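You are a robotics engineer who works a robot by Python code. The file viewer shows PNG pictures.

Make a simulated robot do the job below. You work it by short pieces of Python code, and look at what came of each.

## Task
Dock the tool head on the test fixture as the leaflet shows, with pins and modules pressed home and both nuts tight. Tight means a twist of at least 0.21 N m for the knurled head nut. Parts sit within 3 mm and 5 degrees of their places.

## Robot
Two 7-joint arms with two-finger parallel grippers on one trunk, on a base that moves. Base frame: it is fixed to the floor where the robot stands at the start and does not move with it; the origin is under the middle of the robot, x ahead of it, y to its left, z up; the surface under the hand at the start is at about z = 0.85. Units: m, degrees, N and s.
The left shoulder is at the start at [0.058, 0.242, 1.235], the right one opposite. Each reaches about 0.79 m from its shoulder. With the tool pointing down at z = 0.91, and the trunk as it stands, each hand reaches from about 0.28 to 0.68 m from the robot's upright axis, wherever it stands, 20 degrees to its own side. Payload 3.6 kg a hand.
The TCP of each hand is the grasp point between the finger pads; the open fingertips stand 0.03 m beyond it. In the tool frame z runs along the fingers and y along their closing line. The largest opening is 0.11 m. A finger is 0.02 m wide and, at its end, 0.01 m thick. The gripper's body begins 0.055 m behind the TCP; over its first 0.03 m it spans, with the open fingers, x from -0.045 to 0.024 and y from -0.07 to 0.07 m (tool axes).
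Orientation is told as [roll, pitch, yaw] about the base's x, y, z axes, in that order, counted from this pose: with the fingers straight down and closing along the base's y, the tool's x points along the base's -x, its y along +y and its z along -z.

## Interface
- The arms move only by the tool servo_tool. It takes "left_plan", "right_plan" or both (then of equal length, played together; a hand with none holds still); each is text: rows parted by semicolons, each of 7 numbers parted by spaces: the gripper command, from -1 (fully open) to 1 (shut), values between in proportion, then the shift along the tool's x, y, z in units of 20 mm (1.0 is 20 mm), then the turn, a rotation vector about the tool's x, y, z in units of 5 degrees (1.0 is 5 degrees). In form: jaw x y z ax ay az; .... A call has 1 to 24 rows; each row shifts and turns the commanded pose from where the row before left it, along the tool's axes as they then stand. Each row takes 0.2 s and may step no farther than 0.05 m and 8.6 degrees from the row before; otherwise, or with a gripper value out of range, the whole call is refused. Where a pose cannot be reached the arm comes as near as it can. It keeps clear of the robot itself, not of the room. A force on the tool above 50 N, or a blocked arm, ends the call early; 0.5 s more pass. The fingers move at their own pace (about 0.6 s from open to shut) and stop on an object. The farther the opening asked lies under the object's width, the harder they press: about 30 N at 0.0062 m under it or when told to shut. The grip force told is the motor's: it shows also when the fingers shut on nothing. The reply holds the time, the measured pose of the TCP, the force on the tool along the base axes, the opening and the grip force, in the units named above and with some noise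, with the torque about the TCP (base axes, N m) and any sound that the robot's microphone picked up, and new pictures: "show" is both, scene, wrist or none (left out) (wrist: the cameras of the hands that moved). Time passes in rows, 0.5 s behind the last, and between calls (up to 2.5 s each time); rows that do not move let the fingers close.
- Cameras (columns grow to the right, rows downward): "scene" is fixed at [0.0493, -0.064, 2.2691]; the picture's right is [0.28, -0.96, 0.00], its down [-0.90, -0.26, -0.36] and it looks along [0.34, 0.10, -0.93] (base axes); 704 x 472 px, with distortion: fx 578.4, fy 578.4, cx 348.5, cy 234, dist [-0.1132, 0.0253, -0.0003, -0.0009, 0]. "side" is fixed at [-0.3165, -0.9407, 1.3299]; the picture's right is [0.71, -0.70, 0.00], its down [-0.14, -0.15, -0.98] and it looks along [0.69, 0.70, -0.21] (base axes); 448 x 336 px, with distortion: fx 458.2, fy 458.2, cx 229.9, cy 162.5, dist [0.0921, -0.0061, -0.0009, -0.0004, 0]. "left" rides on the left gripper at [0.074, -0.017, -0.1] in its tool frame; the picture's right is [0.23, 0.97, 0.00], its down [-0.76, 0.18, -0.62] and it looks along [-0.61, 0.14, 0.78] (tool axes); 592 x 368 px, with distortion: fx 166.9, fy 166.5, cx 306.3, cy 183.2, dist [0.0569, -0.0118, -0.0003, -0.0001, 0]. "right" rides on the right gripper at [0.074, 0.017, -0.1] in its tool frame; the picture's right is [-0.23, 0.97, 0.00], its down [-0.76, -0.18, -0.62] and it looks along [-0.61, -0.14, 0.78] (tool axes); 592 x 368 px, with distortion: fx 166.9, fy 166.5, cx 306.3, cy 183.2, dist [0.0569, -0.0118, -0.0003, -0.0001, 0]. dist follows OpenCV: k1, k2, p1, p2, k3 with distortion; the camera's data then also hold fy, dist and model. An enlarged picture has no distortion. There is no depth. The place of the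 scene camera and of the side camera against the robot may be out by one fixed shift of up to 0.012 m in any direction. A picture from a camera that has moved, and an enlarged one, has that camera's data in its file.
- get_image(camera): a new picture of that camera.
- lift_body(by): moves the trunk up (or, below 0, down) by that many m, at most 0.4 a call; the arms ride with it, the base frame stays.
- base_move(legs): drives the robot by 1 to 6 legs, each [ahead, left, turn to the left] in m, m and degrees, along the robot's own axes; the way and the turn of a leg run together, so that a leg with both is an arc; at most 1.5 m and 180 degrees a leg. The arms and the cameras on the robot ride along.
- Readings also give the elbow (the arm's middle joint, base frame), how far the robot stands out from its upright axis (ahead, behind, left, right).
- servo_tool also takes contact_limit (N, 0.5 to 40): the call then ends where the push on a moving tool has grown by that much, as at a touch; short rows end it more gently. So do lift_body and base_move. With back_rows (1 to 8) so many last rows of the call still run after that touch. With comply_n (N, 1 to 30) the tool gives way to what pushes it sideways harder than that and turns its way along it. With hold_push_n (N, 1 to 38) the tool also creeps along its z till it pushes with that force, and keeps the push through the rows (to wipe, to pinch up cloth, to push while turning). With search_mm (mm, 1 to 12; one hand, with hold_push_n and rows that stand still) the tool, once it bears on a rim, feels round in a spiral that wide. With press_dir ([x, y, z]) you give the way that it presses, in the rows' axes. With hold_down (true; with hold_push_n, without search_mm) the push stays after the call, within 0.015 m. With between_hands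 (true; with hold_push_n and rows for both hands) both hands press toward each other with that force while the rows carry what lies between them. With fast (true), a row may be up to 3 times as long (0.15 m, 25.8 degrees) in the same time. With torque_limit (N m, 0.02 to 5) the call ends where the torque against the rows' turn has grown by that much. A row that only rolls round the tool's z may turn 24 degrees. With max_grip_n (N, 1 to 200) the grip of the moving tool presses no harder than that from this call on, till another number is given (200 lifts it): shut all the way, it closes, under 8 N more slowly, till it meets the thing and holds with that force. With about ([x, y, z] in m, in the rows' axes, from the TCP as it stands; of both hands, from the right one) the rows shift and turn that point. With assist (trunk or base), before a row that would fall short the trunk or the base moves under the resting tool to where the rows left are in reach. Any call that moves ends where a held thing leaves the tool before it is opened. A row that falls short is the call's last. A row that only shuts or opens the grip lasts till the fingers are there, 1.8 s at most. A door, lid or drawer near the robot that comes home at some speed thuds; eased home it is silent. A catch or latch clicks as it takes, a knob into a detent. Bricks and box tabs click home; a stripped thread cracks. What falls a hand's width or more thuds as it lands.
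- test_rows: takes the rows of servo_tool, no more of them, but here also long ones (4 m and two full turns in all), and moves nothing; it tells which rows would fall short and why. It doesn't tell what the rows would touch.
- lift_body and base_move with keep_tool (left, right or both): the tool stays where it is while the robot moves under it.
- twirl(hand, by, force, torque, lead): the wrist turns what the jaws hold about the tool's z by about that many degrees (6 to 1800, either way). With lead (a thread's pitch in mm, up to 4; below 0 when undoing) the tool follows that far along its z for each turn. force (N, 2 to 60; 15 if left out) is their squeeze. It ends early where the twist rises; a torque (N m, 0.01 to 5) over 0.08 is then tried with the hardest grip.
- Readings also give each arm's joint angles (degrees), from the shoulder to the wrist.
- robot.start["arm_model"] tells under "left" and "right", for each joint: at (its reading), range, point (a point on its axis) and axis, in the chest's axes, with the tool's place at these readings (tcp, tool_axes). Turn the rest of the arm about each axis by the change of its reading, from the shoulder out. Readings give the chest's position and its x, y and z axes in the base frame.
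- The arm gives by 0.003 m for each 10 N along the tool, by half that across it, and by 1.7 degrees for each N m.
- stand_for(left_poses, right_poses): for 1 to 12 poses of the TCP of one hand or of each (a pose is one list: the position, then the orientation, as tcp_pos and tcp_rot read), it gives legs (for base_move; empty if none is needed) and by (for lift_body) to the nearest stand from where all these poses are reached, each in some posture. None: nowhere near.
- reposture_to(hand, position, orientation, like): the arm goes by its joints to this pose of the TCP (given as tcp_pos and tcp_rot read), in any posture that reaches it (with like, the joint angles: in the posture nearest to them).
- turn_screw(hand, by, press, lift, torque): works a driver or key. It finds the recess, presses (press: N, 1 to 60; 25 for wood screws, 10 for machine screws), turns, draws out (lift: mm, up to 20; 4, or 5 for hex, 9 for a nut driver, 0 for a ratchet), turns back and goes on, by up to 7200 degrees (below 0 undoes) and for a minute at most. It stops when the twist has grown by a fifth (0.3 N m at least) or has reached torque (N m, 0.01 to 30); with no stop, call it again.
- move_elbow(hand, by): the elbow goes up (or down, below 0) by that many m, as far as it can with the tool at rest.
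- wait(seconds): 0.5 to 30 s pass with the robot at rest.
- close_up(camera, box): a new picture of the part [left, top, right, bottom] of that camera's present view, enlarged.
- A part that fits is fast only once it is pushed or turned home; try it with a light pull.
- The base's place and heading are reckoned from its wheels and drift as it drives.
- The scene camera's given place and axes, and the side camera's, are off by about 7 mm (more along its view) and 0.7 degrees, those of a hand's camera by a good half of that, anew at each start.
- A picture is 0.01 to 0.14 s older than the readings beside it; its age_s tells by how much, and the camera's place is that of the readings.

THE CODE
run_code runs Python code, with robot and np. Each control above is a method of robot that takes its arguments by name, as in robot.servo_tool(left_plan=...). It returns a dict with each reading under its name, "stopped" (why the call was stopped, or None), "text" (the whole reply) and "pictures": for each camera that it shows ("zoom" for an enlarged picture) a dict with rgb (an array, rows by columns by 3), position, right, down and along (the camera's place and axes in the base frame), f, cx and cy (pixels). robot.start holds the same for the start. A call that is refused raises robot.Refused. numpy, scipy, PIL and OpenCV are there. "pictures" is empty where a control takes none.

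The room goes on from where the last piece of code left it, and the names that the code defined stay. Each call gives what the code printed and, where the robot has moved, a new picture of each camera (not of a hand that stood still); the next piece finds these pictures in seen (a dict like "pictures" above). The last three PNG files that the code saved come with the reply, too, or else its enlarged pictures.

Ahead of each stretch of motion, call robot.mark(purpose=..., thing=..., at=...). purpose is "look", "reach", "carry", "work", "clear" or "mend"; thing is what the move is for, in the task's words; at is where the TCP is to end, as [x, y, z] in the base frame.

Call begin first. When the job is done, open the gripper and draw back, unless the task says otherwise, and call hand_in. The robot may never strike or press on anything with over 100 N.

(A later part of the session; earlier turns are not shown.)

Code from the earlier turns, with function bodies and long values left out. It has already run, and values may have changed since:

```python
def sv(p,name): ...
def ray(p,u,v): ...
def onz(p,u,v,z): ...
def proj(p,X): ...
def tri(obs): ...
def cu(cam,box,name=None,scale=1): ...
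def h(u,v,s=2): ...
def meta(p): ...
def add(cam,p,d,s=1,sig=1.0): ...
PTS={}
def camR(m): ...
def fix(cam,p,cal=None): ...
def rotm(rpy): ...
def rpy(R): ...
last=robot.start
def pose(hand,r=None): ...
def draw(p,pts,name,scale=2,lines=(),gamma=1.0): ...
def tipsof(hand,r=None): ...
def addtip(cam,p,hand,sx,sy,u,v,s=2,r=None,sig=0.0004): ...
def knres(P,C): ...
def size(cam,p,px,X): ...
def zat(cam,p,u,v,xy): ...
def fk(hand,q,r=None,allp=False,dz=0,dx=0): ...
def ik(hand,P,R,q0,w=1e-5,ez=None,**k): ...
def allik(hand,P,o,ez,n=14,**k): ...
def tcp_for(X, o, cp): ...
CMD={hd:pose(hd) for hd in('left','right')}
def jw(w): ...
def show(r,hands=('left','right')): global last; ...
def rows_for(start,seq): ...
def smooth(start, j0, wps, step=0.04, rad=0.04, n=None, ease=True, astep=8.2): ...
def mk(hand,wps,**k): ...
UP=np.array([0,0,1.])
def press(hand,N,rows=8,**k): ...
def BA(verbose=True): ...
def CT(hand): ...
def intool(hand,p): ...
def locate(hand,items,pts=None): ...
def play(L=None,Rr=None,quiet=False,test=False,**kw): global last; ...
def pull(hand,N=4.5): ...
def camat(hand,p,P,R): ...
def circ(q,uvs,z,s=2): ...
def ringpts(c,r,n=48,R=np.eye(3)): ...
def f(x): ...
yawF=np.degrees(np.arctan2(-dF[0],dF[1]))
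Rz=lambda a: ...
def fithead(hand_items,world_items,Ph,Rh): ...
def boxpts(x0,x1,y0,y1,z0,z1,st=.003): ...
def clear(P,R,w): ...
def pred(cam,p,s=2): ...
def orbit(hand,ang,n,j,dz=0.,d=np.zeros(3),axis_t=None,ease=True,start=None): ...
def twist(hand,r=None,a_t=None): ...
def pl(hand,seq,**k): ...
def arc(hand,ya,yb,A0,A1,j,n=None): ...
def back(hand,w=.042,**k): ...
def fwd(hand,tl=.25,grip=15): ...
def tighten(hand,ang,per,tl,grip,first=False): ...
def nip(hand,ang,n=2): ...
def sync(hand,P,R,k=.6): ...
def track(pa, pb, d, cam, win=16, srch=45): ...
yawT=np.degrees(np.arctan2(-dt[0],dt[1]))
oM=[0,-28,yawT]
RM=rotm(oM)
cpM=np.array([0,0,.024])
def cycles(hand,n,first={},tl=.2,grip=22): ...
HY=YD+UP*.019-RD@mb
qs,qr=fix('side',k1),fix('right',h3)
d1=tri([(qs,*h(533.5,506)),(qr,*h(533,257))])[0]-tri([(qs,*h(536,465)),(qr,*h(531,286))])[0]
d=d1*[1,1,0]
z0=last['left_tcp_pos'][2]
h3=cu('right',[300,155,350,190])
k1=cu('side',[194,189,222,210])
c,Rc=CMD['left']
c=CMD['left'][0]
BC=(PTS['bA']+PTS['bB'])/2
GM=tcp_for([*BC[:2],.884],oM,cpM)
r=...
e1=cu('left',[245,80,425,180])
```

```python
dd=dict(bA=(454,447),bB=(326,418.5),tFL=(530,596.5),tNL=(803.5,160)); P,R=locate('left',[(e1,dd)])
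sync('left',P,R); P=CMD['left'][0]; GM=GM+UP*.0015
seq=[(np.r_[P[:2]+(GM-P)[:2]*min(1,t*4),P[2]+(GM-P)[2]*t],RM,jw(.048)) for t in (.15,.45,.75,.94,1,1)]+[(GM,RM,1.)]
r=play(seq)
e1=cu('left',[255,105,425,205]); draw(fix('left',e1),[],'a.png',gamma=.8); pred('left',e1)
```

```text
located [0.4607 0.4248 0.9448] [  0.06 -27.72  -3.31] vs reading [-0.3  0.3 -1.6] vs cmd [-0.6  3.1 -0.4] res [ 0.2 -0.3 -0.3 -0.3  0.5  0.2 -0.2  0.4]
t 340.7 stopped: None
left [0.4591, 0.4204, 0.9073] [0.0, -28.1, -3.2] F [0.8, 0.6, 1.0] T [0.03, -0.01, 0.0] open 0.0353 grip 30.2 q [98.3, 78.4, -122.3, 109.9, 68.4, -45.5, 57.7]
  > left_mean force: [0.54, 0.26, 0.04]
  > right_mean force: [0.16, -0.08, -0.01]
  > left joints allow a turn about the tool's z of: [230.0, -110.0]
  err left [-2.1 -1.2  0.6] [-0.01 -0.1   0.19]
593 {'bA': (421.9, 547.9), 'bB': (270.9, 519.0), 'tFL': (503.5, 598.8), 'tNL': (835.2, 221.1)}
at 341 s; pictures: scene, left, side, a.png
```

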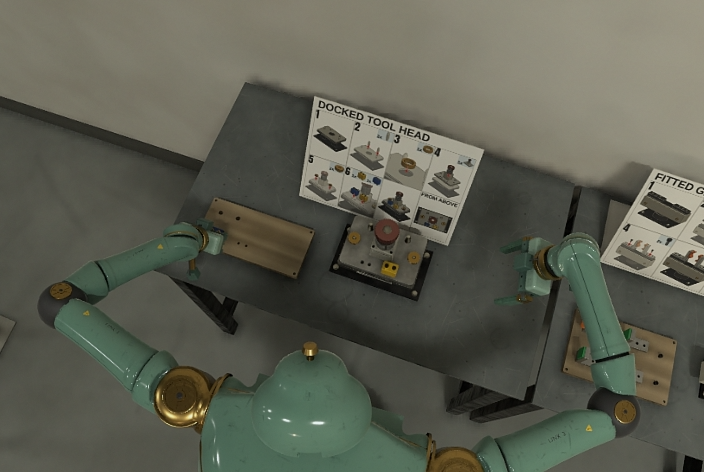

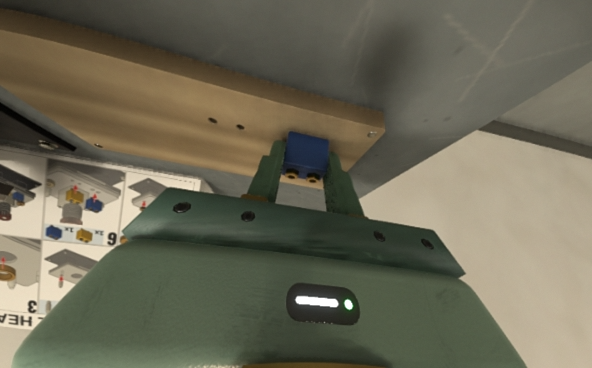

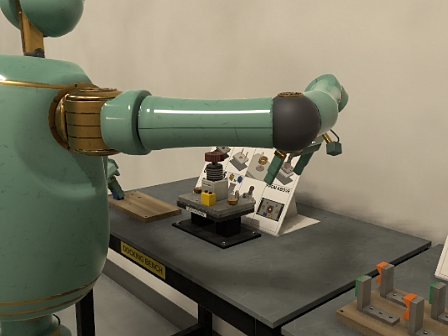

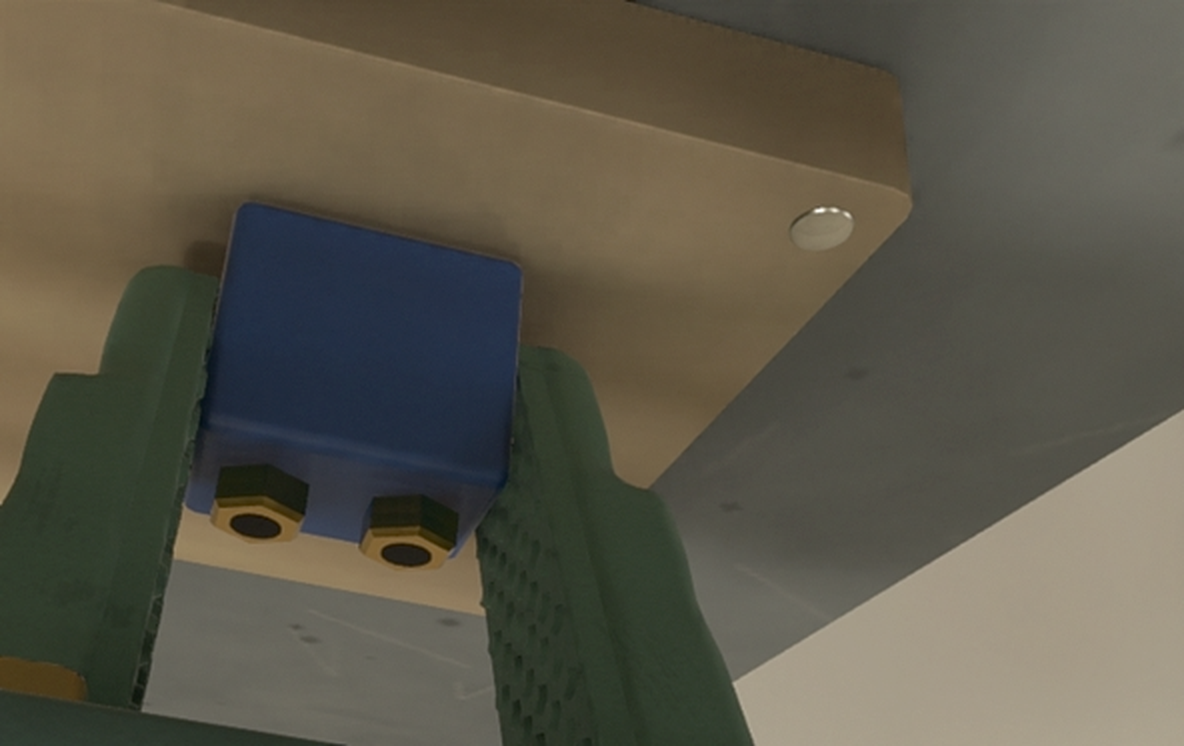

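```python
dd=dict(bA=(406,555),bB=(255,526),tNL=(821.5,228)); P,R=locate('left',[(e1,dd)])
mb=R.T@(np.r_[BC[:2],PTS['tFL'][2]]-P); mR=R.T@Rz(yawT); print(mb)
BD=(PTS['DbA']+PTS['DbB'])/2
RD=rotm([0,-28,yawF]); HB=BD+UP*.017-RD@mb
c=CMD['left'][0]; zt=HB[2]+.016
sL=[(c+UP*d,RM,1.) for d in(.004,.012,.024)]
sL+=smooth((c+UP*.024,RM),1.,[(np.array([.458,.38,zt]),RM,1.),(np.array([HB[0]-.008,HB[1]+.02,zt]),RD,1.),(HB,RD,1.)],step=.04,rad=[.05,.012])
print(len(sL),np.array([clear(s[0],s[1],.036) for s in sL]).min(0))
robot.mark(purpose='carry',thing='blue module',at=list(map(float,HB-UP*.017)))
r=play(sL)
e1=cu('left',[215,95,385,190]); draw(fix('left',e1),[],'b.png',gamma=.7); pred('left',e1)
k1=cu('side',[183,186,211,207]); draw(fix('side',k1),[],'c.png',gamma=.7); pred('side',k1)
```

```text
located [0.4599 0.4217 0.9053] [ -0.12 -28.13  -3.1 ] vs reading [ 0.8  1.3 -2. ] vs cmd [-1.3  0.1 -1.4] res [ 0.6  0.1  0.1  0.3 -0.6 -0.4]
[0.0079 0.     0.0415]
16 [ 19.3 130.2  10.3  72.9 -66.5]
t 344.5 stopped: None
left [0.4705, 0.0247, 1.0042] [-0.1, -28.0, -3.2] F [-0.5, 0.6, 0.0] T [0.0, -0.03, 0.03] open 0.0353 grip 30.1 q [106.0, 15.9, -111.0, 110.8, 87.6, -85.4, 124.3]
  > left joints allow a turn about the tool's z of: [290.0, -40.0]
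  err left [ 0.1 -0.1  1.4] [-0.09  0.01  0.08]
589 {'stL': (831.4, 578.3), 'DbA': (705.2, 285.0), 'DbB': (578.2, 254.7), 'DcNL': (495.5, 733.1), 'DcNR': (156.8, 674.7), 'DyA': (274.8, 182.6), 'DyB': (97.7, 141.0), 'pL': (619.7, 700.2), 'pR': (117.0, 608.8), 'DsL': (834.3, 512.2)}
7034 {'stL': (498.3, 90.5), 'DbA': (329.8, 401.5), 'DbB': (445.0, 443.2), 'DyA': (715.0, 540.9), 'DyB': (869.3, 596.2), 'DsL': (500.6, 223.9)}
at 344 s; pictures: scene, left, side, b.png, c.png
```

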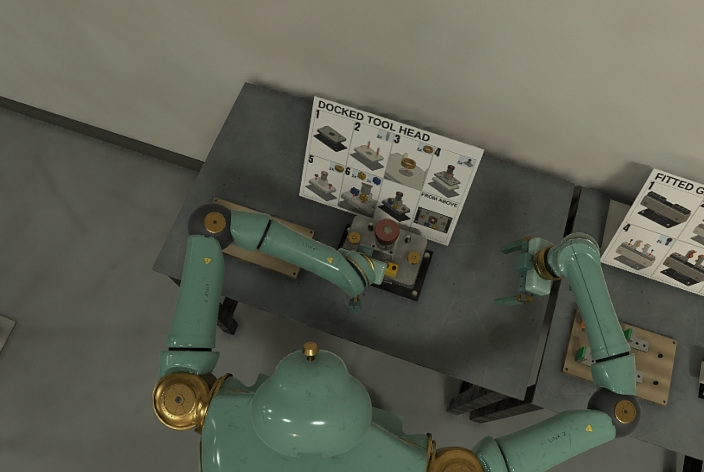

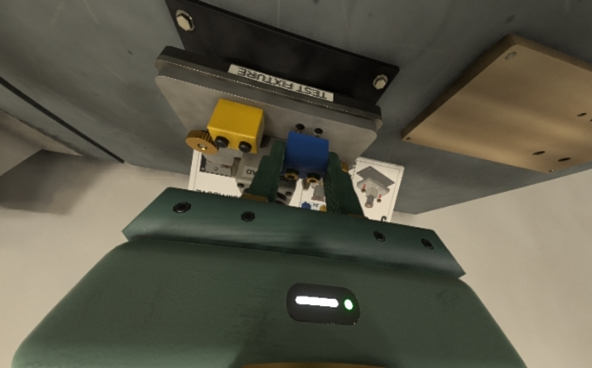

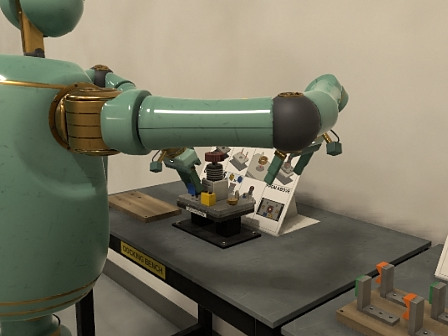

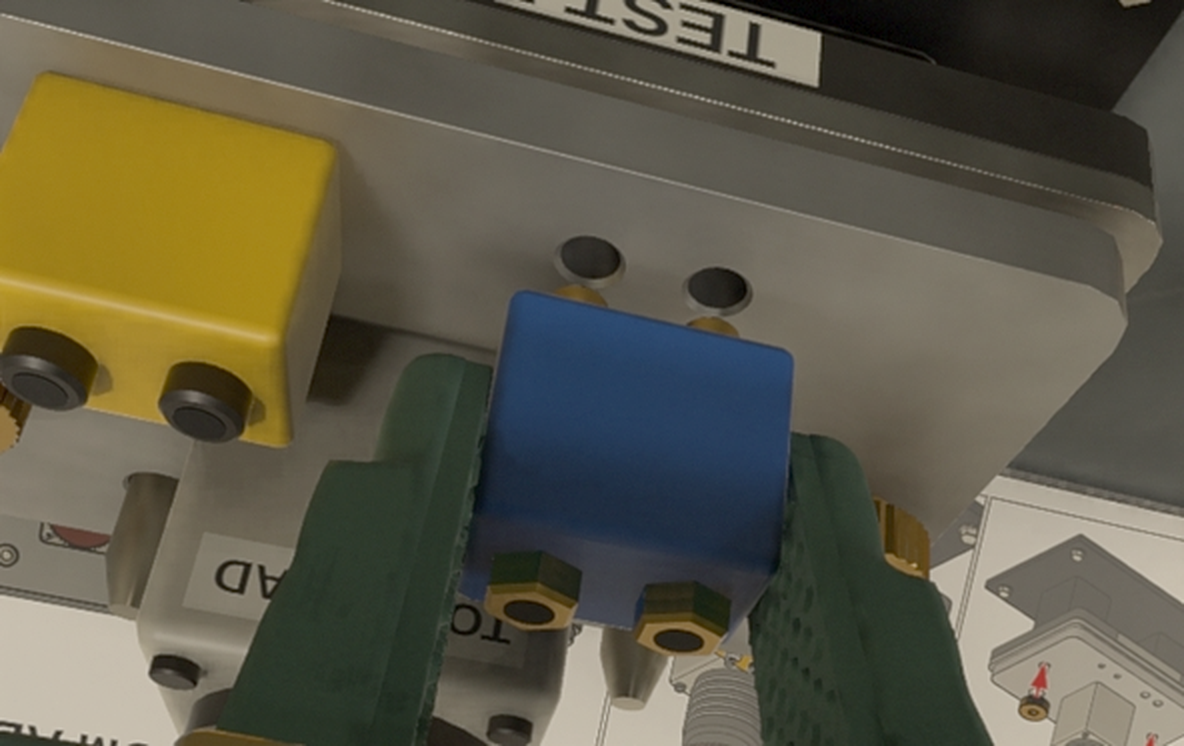

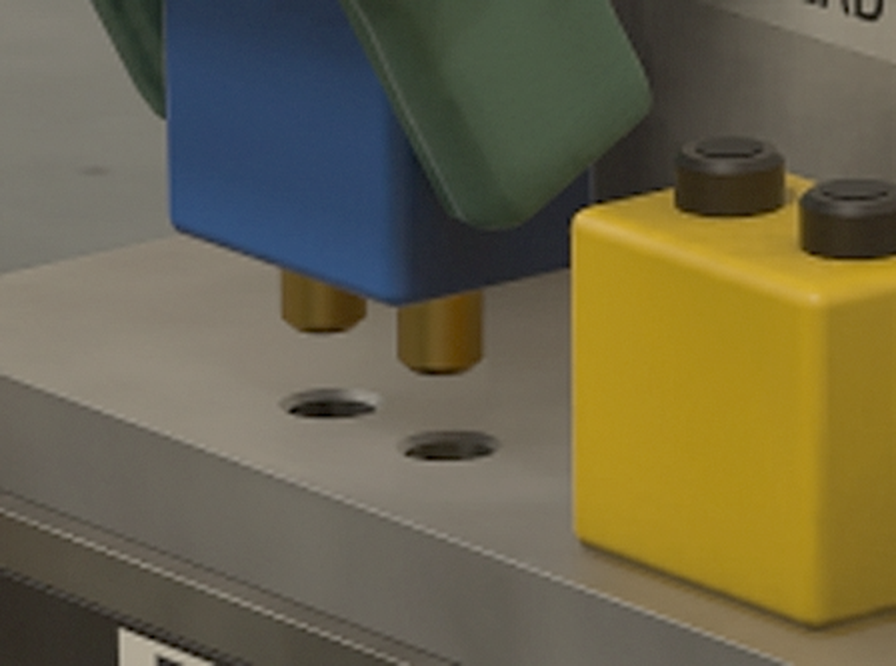

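```python
P,R=locate('left',[(e1,dict(DbB=(590,262),DbA=(717.5,292.5),pL=(628,704)))])
print((BD-(P+R@mb))*1000)
c,Rc=CMD['left']
r=play([(c+[.0002,0,0]-UP*z,Rc,1.) for z in (.003,.006)])
e1=cu('left',[265,110,350,160]); draw(fix('left',e1),[],'b.png',gamma=.7)
k1=cu('side',[183,186,211,207]); draw(fix('side',k1),[],'c.png',gamma=.7)
```

```text
located [0.4692 0.0243 1.0027] [ -0.12 -28.01  -3.14] vs reading [-1.3 -0.4 -1.5] vs cmd [-1.2 -0.5 -0. ] res [ 0.3  0.  -0.6 -0.3  0.4  0.2]
[  1.1852   0.5581 -16.9593]
t 345.3 stopped: None
left [0.4701, 0.0233, 0.9987] [0.0, -28.1, -3.1] F [-0.2, 0.5, 0.2] T [0.0, 0.02, -0.03] open 0.0353 grip 30.4 q [105.2, 15.6, -111.4, 110.5, 86.6, -85.1, 124.5]
  > left joints allow a turn about the tool's z of: [290.0, -40.0]
  err left [-0.5 -1.5  1.9] [-0.01 -0.1   0.22]
at 345 s; pictures: scene, left, side, b.png, c.png
```

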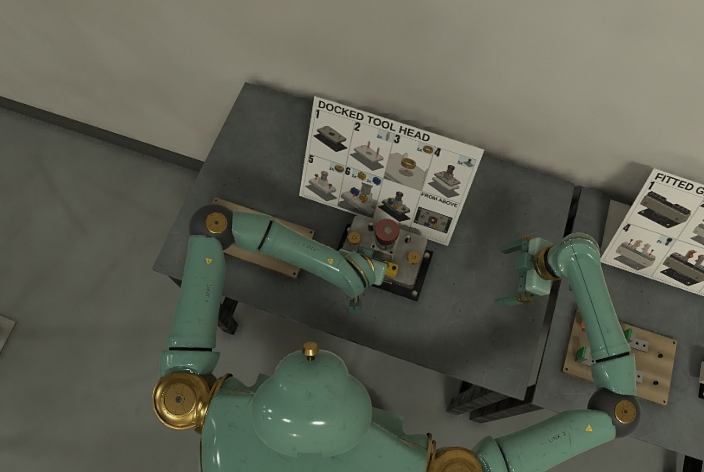

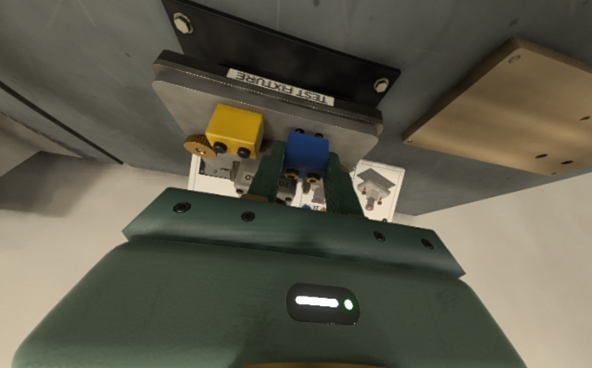

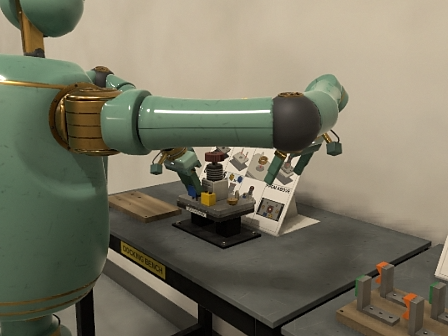

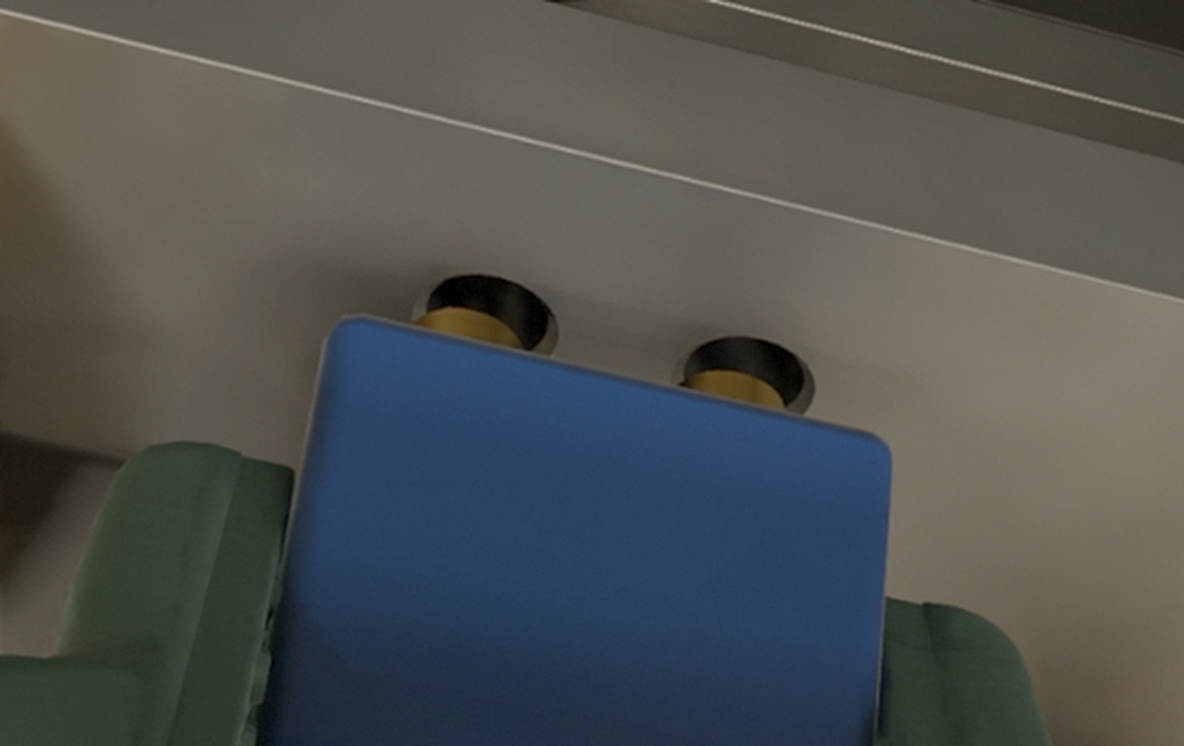

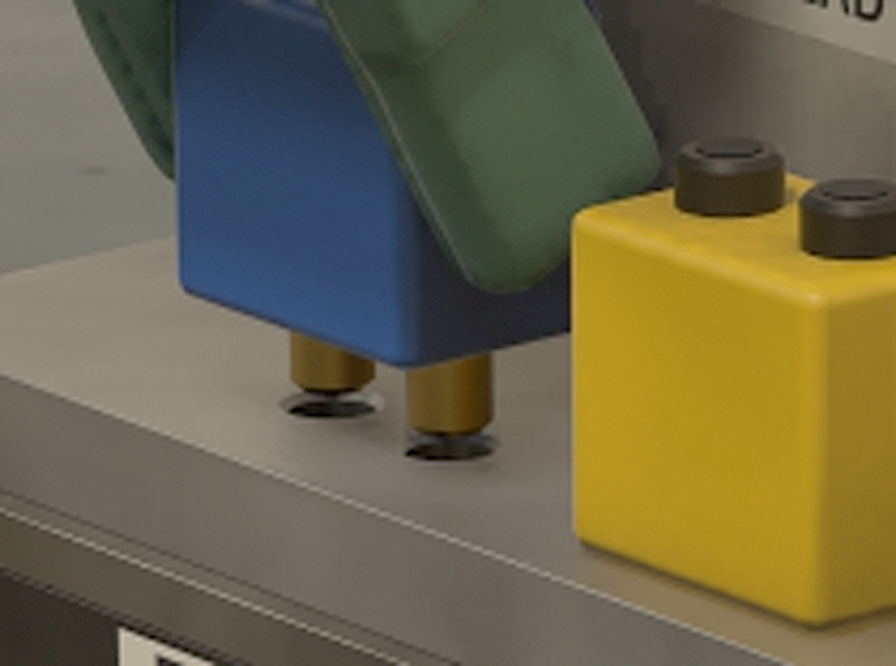

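```python
d=np.array([.0006,.0010,0]); c,Rc=CMD['left']; z0=last['left_tcp_pos'][2]
robot.mark(purpose='work',thing='blue module',at=list(map(float,HB-UP*.017)))
r=play([(c+d-UP*z,Rc,1.) for z in (.0005,.002,.004,.006,.007)],contact_limit=6); print(z0-r['left_tcp_pos'][2])
k1=cu('side',[183,186,211,207]); draw(fix('side',k1),[],'c.png',gamma=.7)
```

```text
t 346.8 stopped: stopped in row 5 (left hand): the force on the tool changed by as much as was asked; the commanded pose now lies on the row's line, as far along as the tool got
left [0.4706, 0.0236, 0.9952] [0.0, -28.2, -3.1] F [1.5, 1.7, -0.4] T [0.05, -0.04, -0.03] open 0.0353 grip 30.1 q [104.8, 15.5, -111.6, 110.2, 86.0, -85.0, 124.6]
  > left joints allow a turn about the tool's z of: [290.0, -40.0]
  > stopped in row 5 (left hand): the force on the tool changed by as much as was asked; the commanded pose now lies on the row's line, as far along as the tool got
  err left [-0.6 -2.2  5.4] [-0.01 -0.2   0.22]
0.0035000000000000586
at 347 s; pictures: scene, left, side, c.png
```

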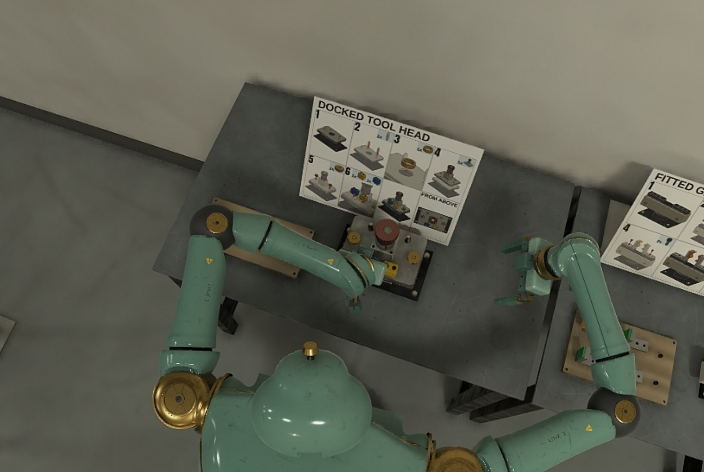

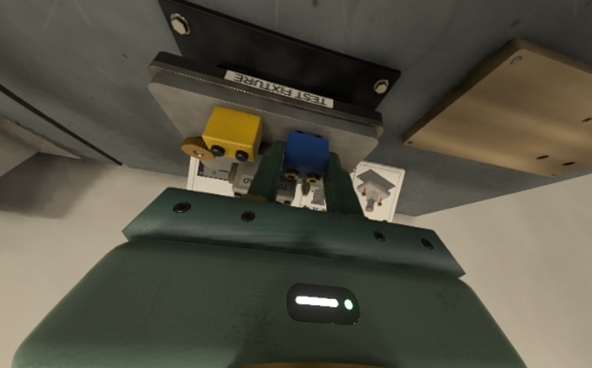

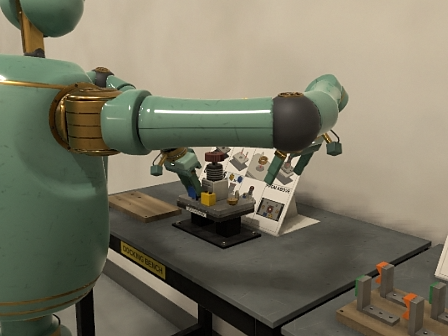

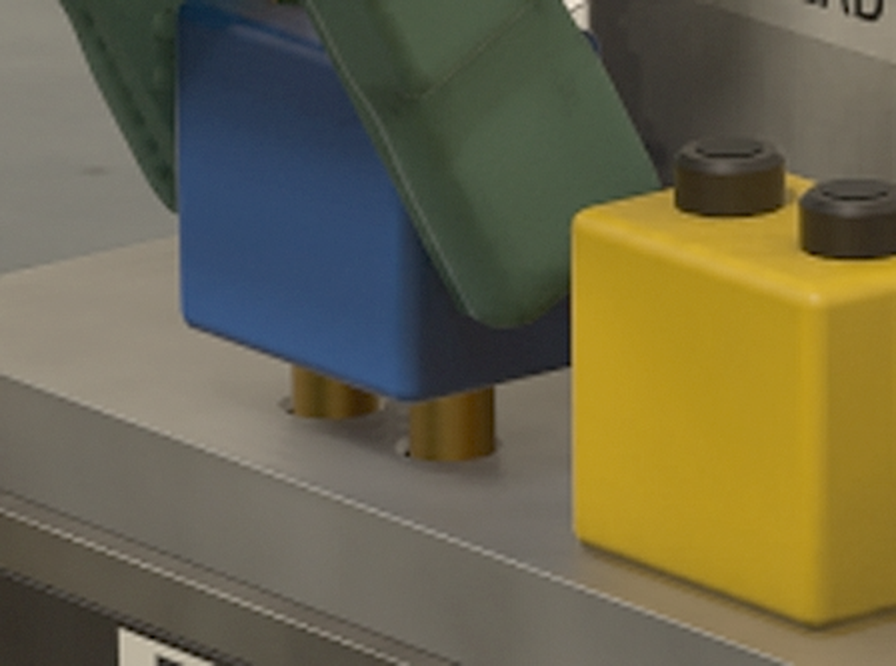

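```python
c,Rc=CMD['left']; d=np.array([.0003,.001,0])
r=play([(c+d,Rc,1.)]*11,hold_push_n=26,press_dir=list(map(float,Rc.T@(-UP))))
if 'snap' in r['text'] or 'click' in r['text']: r=pull('left',1.5)
k1=cu('side',[183,186,211,207]); draw(fix('side',k1),[],'c.png',gamma=.7)
```

```text
t 349.2 stopped: None
left [0.4712, 0.0242, 0.9867] [0.0, -28.9, -3.3] F [0.5, 2.3, 27.0] T [0.08, -0.07, 0.03] open 0.0353 grip 29.9 q [103.5, 15.5, -112.1, 110.0, 83.7, -84.8, 125.1]
  > left_mean force: [0.27, 1.06, 20.46]
  > right_mean force: [0.1, -0.18, -0.12]
  > left joints allow a turn about the tool's z of: [300.0, -50.0]
  > heard: snap
  err left [ 0.3 -0.4 -8.7] [-0.05 -0.9   0.02]
t 350.3 stopped: None
left [0.4704, 0.0233, 0.9874] [0.0, -27.9, -3.4] F [-2.2, -0.4, -7.9] T [0.05, 0.12, 0.01] open 0.0353 grip 29.9 q [103.7, 15.6, -111.8, 109.9, 85.0, -84.6, 124.4]
  > left_mean force: [-0.73, -0.56, -5.93]
  > right_mean force: [0.01, 0.26, 0.06]
  > left joints allow a turn about the tool's z of: [300.0, -50.0]
  err left [-0.8 -0.9 -0. ] [ 0.01  0.1  -0.08]
moved 0.7000000000000339
at 350 s; pictures: scene, left, side, c.png
```

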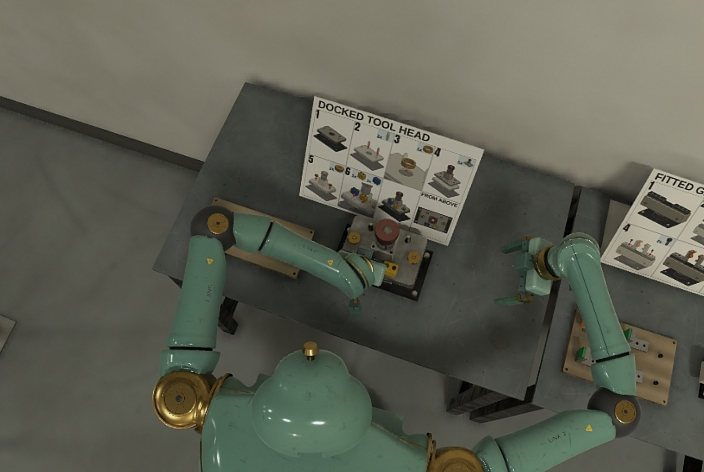

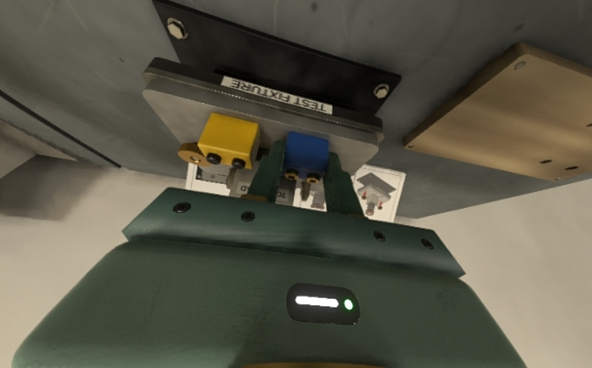

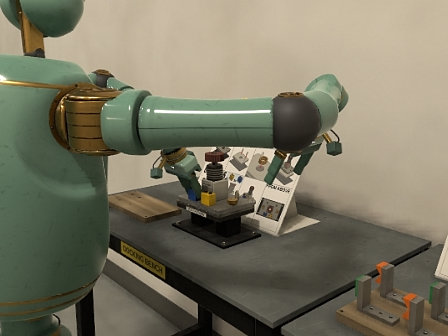

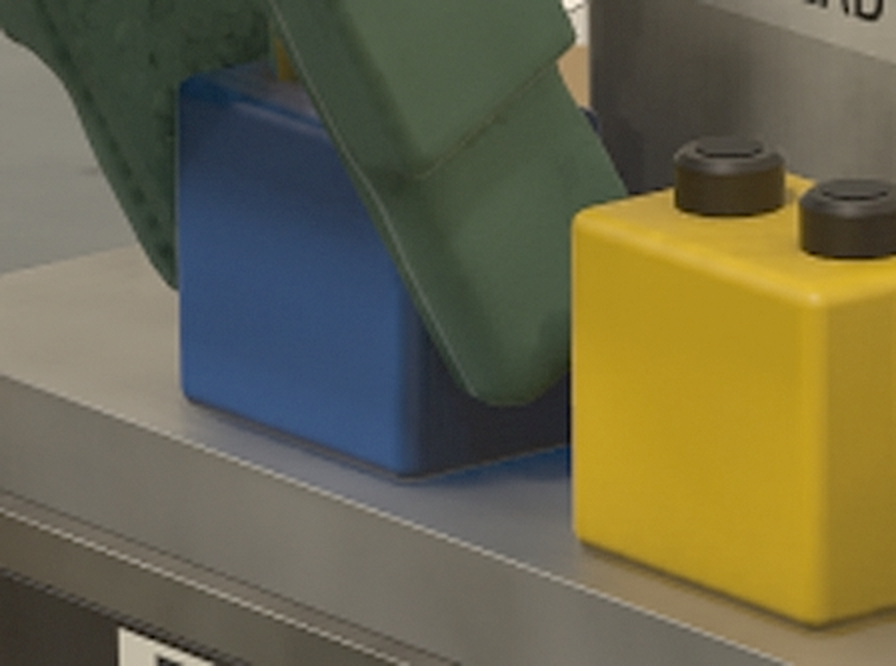

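```python
c,Rc=CMD['left']; W=np.array([.40,.24,1.10])
robot.mark(purpose='clear',thing='blue module',at=list(map(float,W)))
play([(c-UP*.002,Rc,jw(.044))]*2,quiet=True); show(last,['left'])
CMD['left']=(pose('left')[0],Rc); c=CMD['left'][0]
if last['left_opening']>.041:
    r=play(mk('left',[(c+[-.024,0,.06],Rc,jw(.044)),(c+[-.045,.07,.085],Rc,jw(.044)),(W,rotm([0,-24,-10]),-1.)],step=.04,rad=[.012,.03]))
k1=cu('side',[175,150,262,225]); draw(fix('side',k1),[],'a.png',gamma=.75)
k4=cu('scene',[325,200,440,290])
C0=PTS['cen']+UP*.0122; Rf=Rz(yawF)
def rect(cx,cy,hx,hy,z): return [C0+Rf@np.array([cx+a*hx,cy+b*hy,z]) for a,b in((-1,-1),(-1,1),(1,1),(1,-1),(-1,-1))]
draw(fix('scene',k4),[],'b.png',gamma=.75)
k5=cu('side',[183,186,225,212]); draw(fix('side',k5),[],'c.png',gamma=.7,lines=[rect(-.048,.03,.0115,.0175,0)[:2],rect(-.048,-.03,.0115,.0175,0)[:2]])
```

```text
t 351.5 stopped: None
left [0.4702, 0.0235, 0.9876] [0.0, -28.2, -3.3] F [0.5, 0.0, -0.6] T [0.03, -0.04, 0.01] open 0.0438 grip 0.1 q [103.7, 15.6, -111.9, 110.0, 84.7, -84.8, 124.7]
  > left joints allow a turn about the tool's z of: [300.0, -50.0]
t 353.6 stopped: None
left [0.3991, 0.2403, 1.1] [-0.5, -24.1, -9.9] F [0.4, 0.2, -0.5] T [-0.04, 0.02, -0.02] open 0.1095 grip 0.1 q [122.0, 66.4, -108.1, 138.8, 105.5, -88.7, 90.1]
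  > left joints allow a turn about the tool's z of: [260.0, -80.0]
  err left [-0.9  0.3  0. ] [-0.47 -0.02 -0.1 ]
at 354 s; pictures: scene, left, side, a.png, b.png, c.png
```

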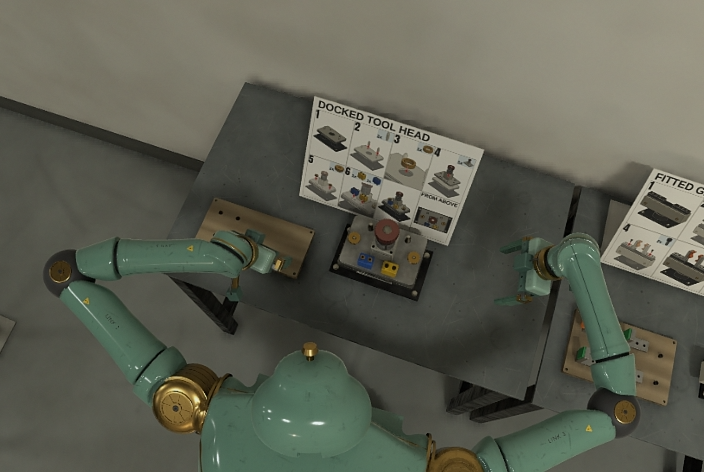

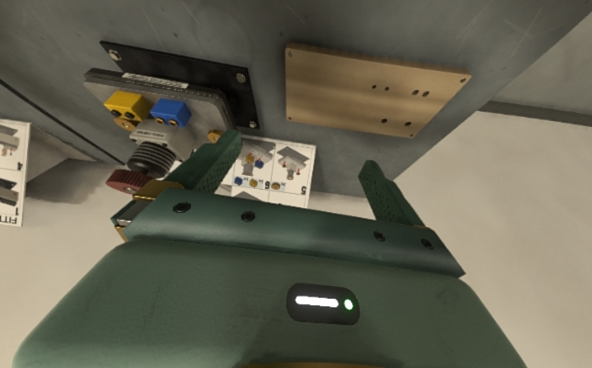

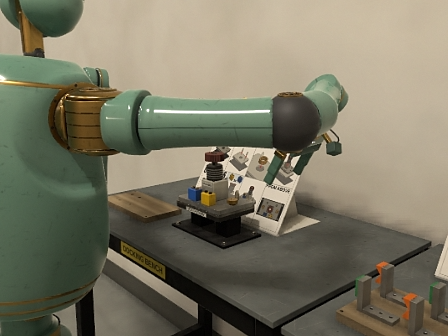

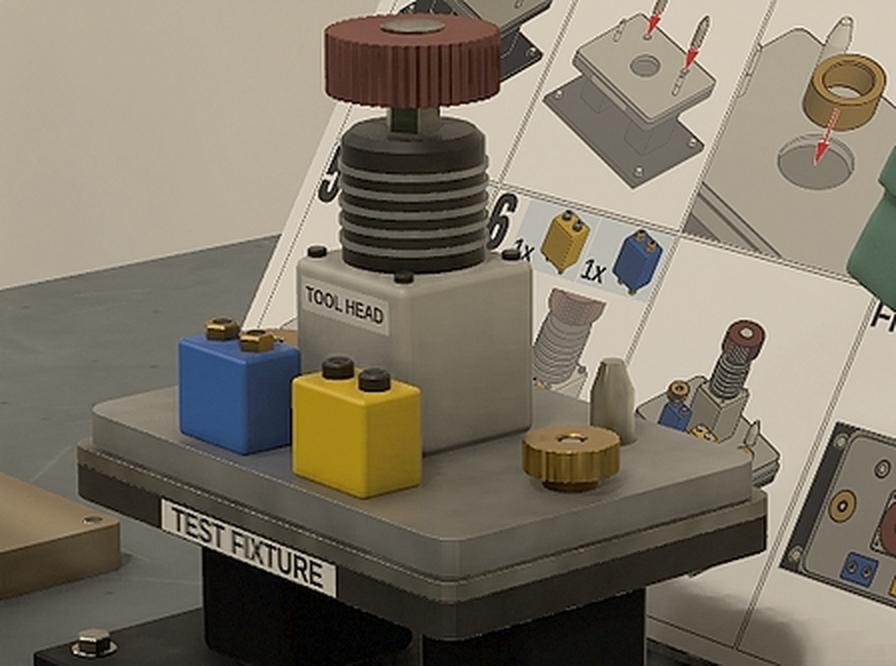

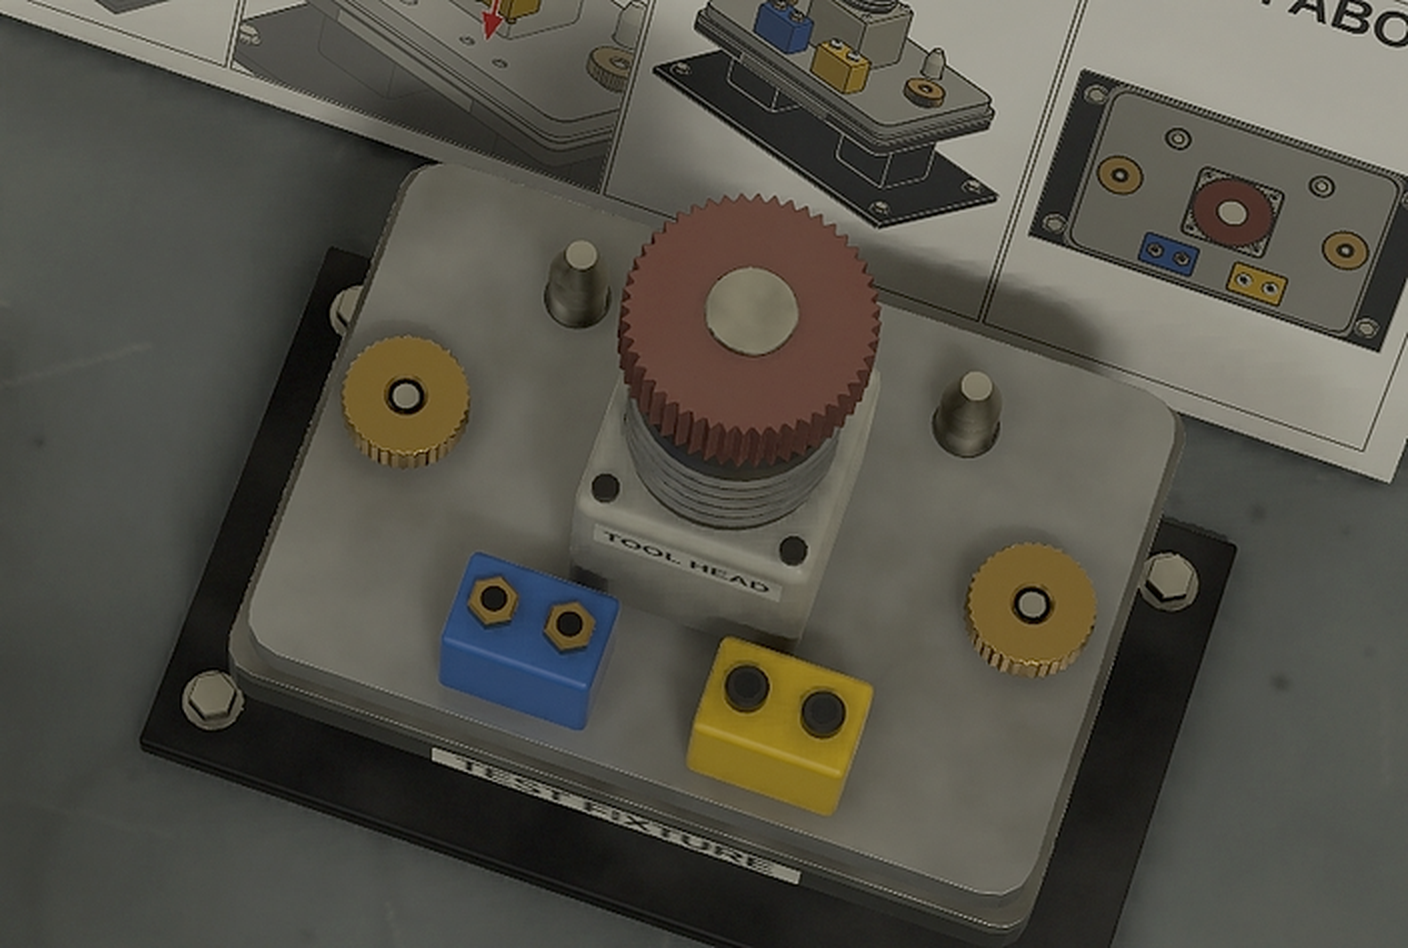

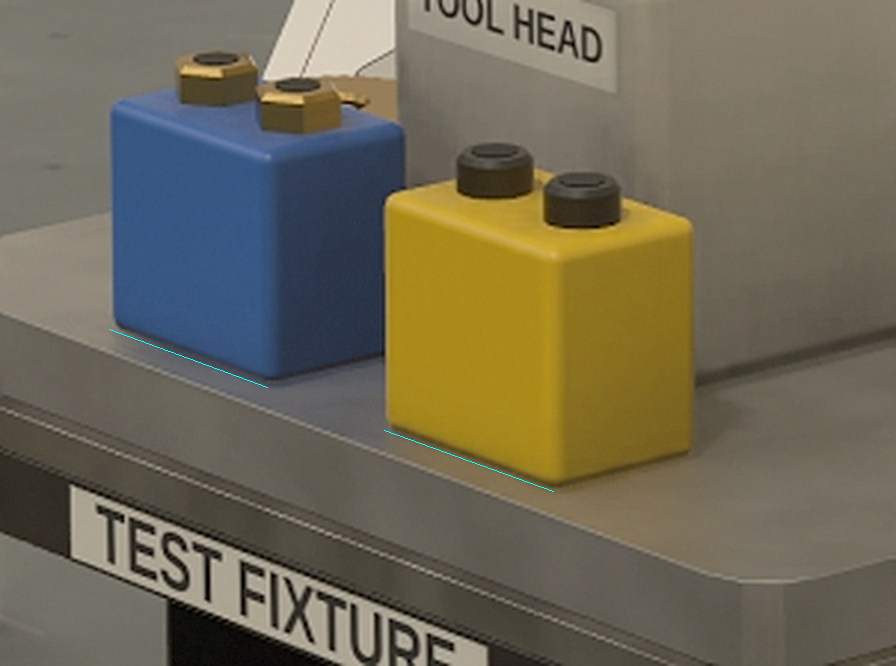

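```python
qs,qc,q1=fix('side',k5),fix('scene',k4),fix('side',k1)
for n,q,a,b in(('blueA',qs,(216,59),(493.5,598.5)),('blueB',qs,(298.5,85),(569.5,624)),('yelA',qs,(494.5,150),(747,685.5)),('yelB',qs,(582,179.5),(823,711)),('nutR',q1,(571.5,438),(1032,604.5)),('pinR',q1,(612,360),(977,386.5))):
    X,e=tri([(q,*h(*a)),(qc,*h(*b))]); print(n,(Rf.T@(X-C0)*1000).round(1),e)
print('on tray',(PTS['bA'][2]-PTS['tFL'][2])*1000,(PTS['yA'][2]-PTS['tFL'][2])*1000,(PTS['nut1'][2]-PTS['tFL'][2])*1000)
```

```text
blueA [-47.5  38.7  37.1] [0.0, 0.0]
blueB [-47.5  20.6  37.3] [0.0, 0.0]
yelA [-48.  -21.5  37.3] [0.1, 0.1]
yelB [-47.9 -39.4  37.2] [0.1, 0.1]
nutR [ -0.1 -76.1  14.8] [0.2, 0.2]
pinR [ 42.  -48.4  26.1] [0.1, 0.1]
on tray 37.08528064239969 36.77760136179753 14.773484895975852
at 354 s; pictures: none, as the robot has not moved
```

Request:
hand_in()

```text
Handed in.
```

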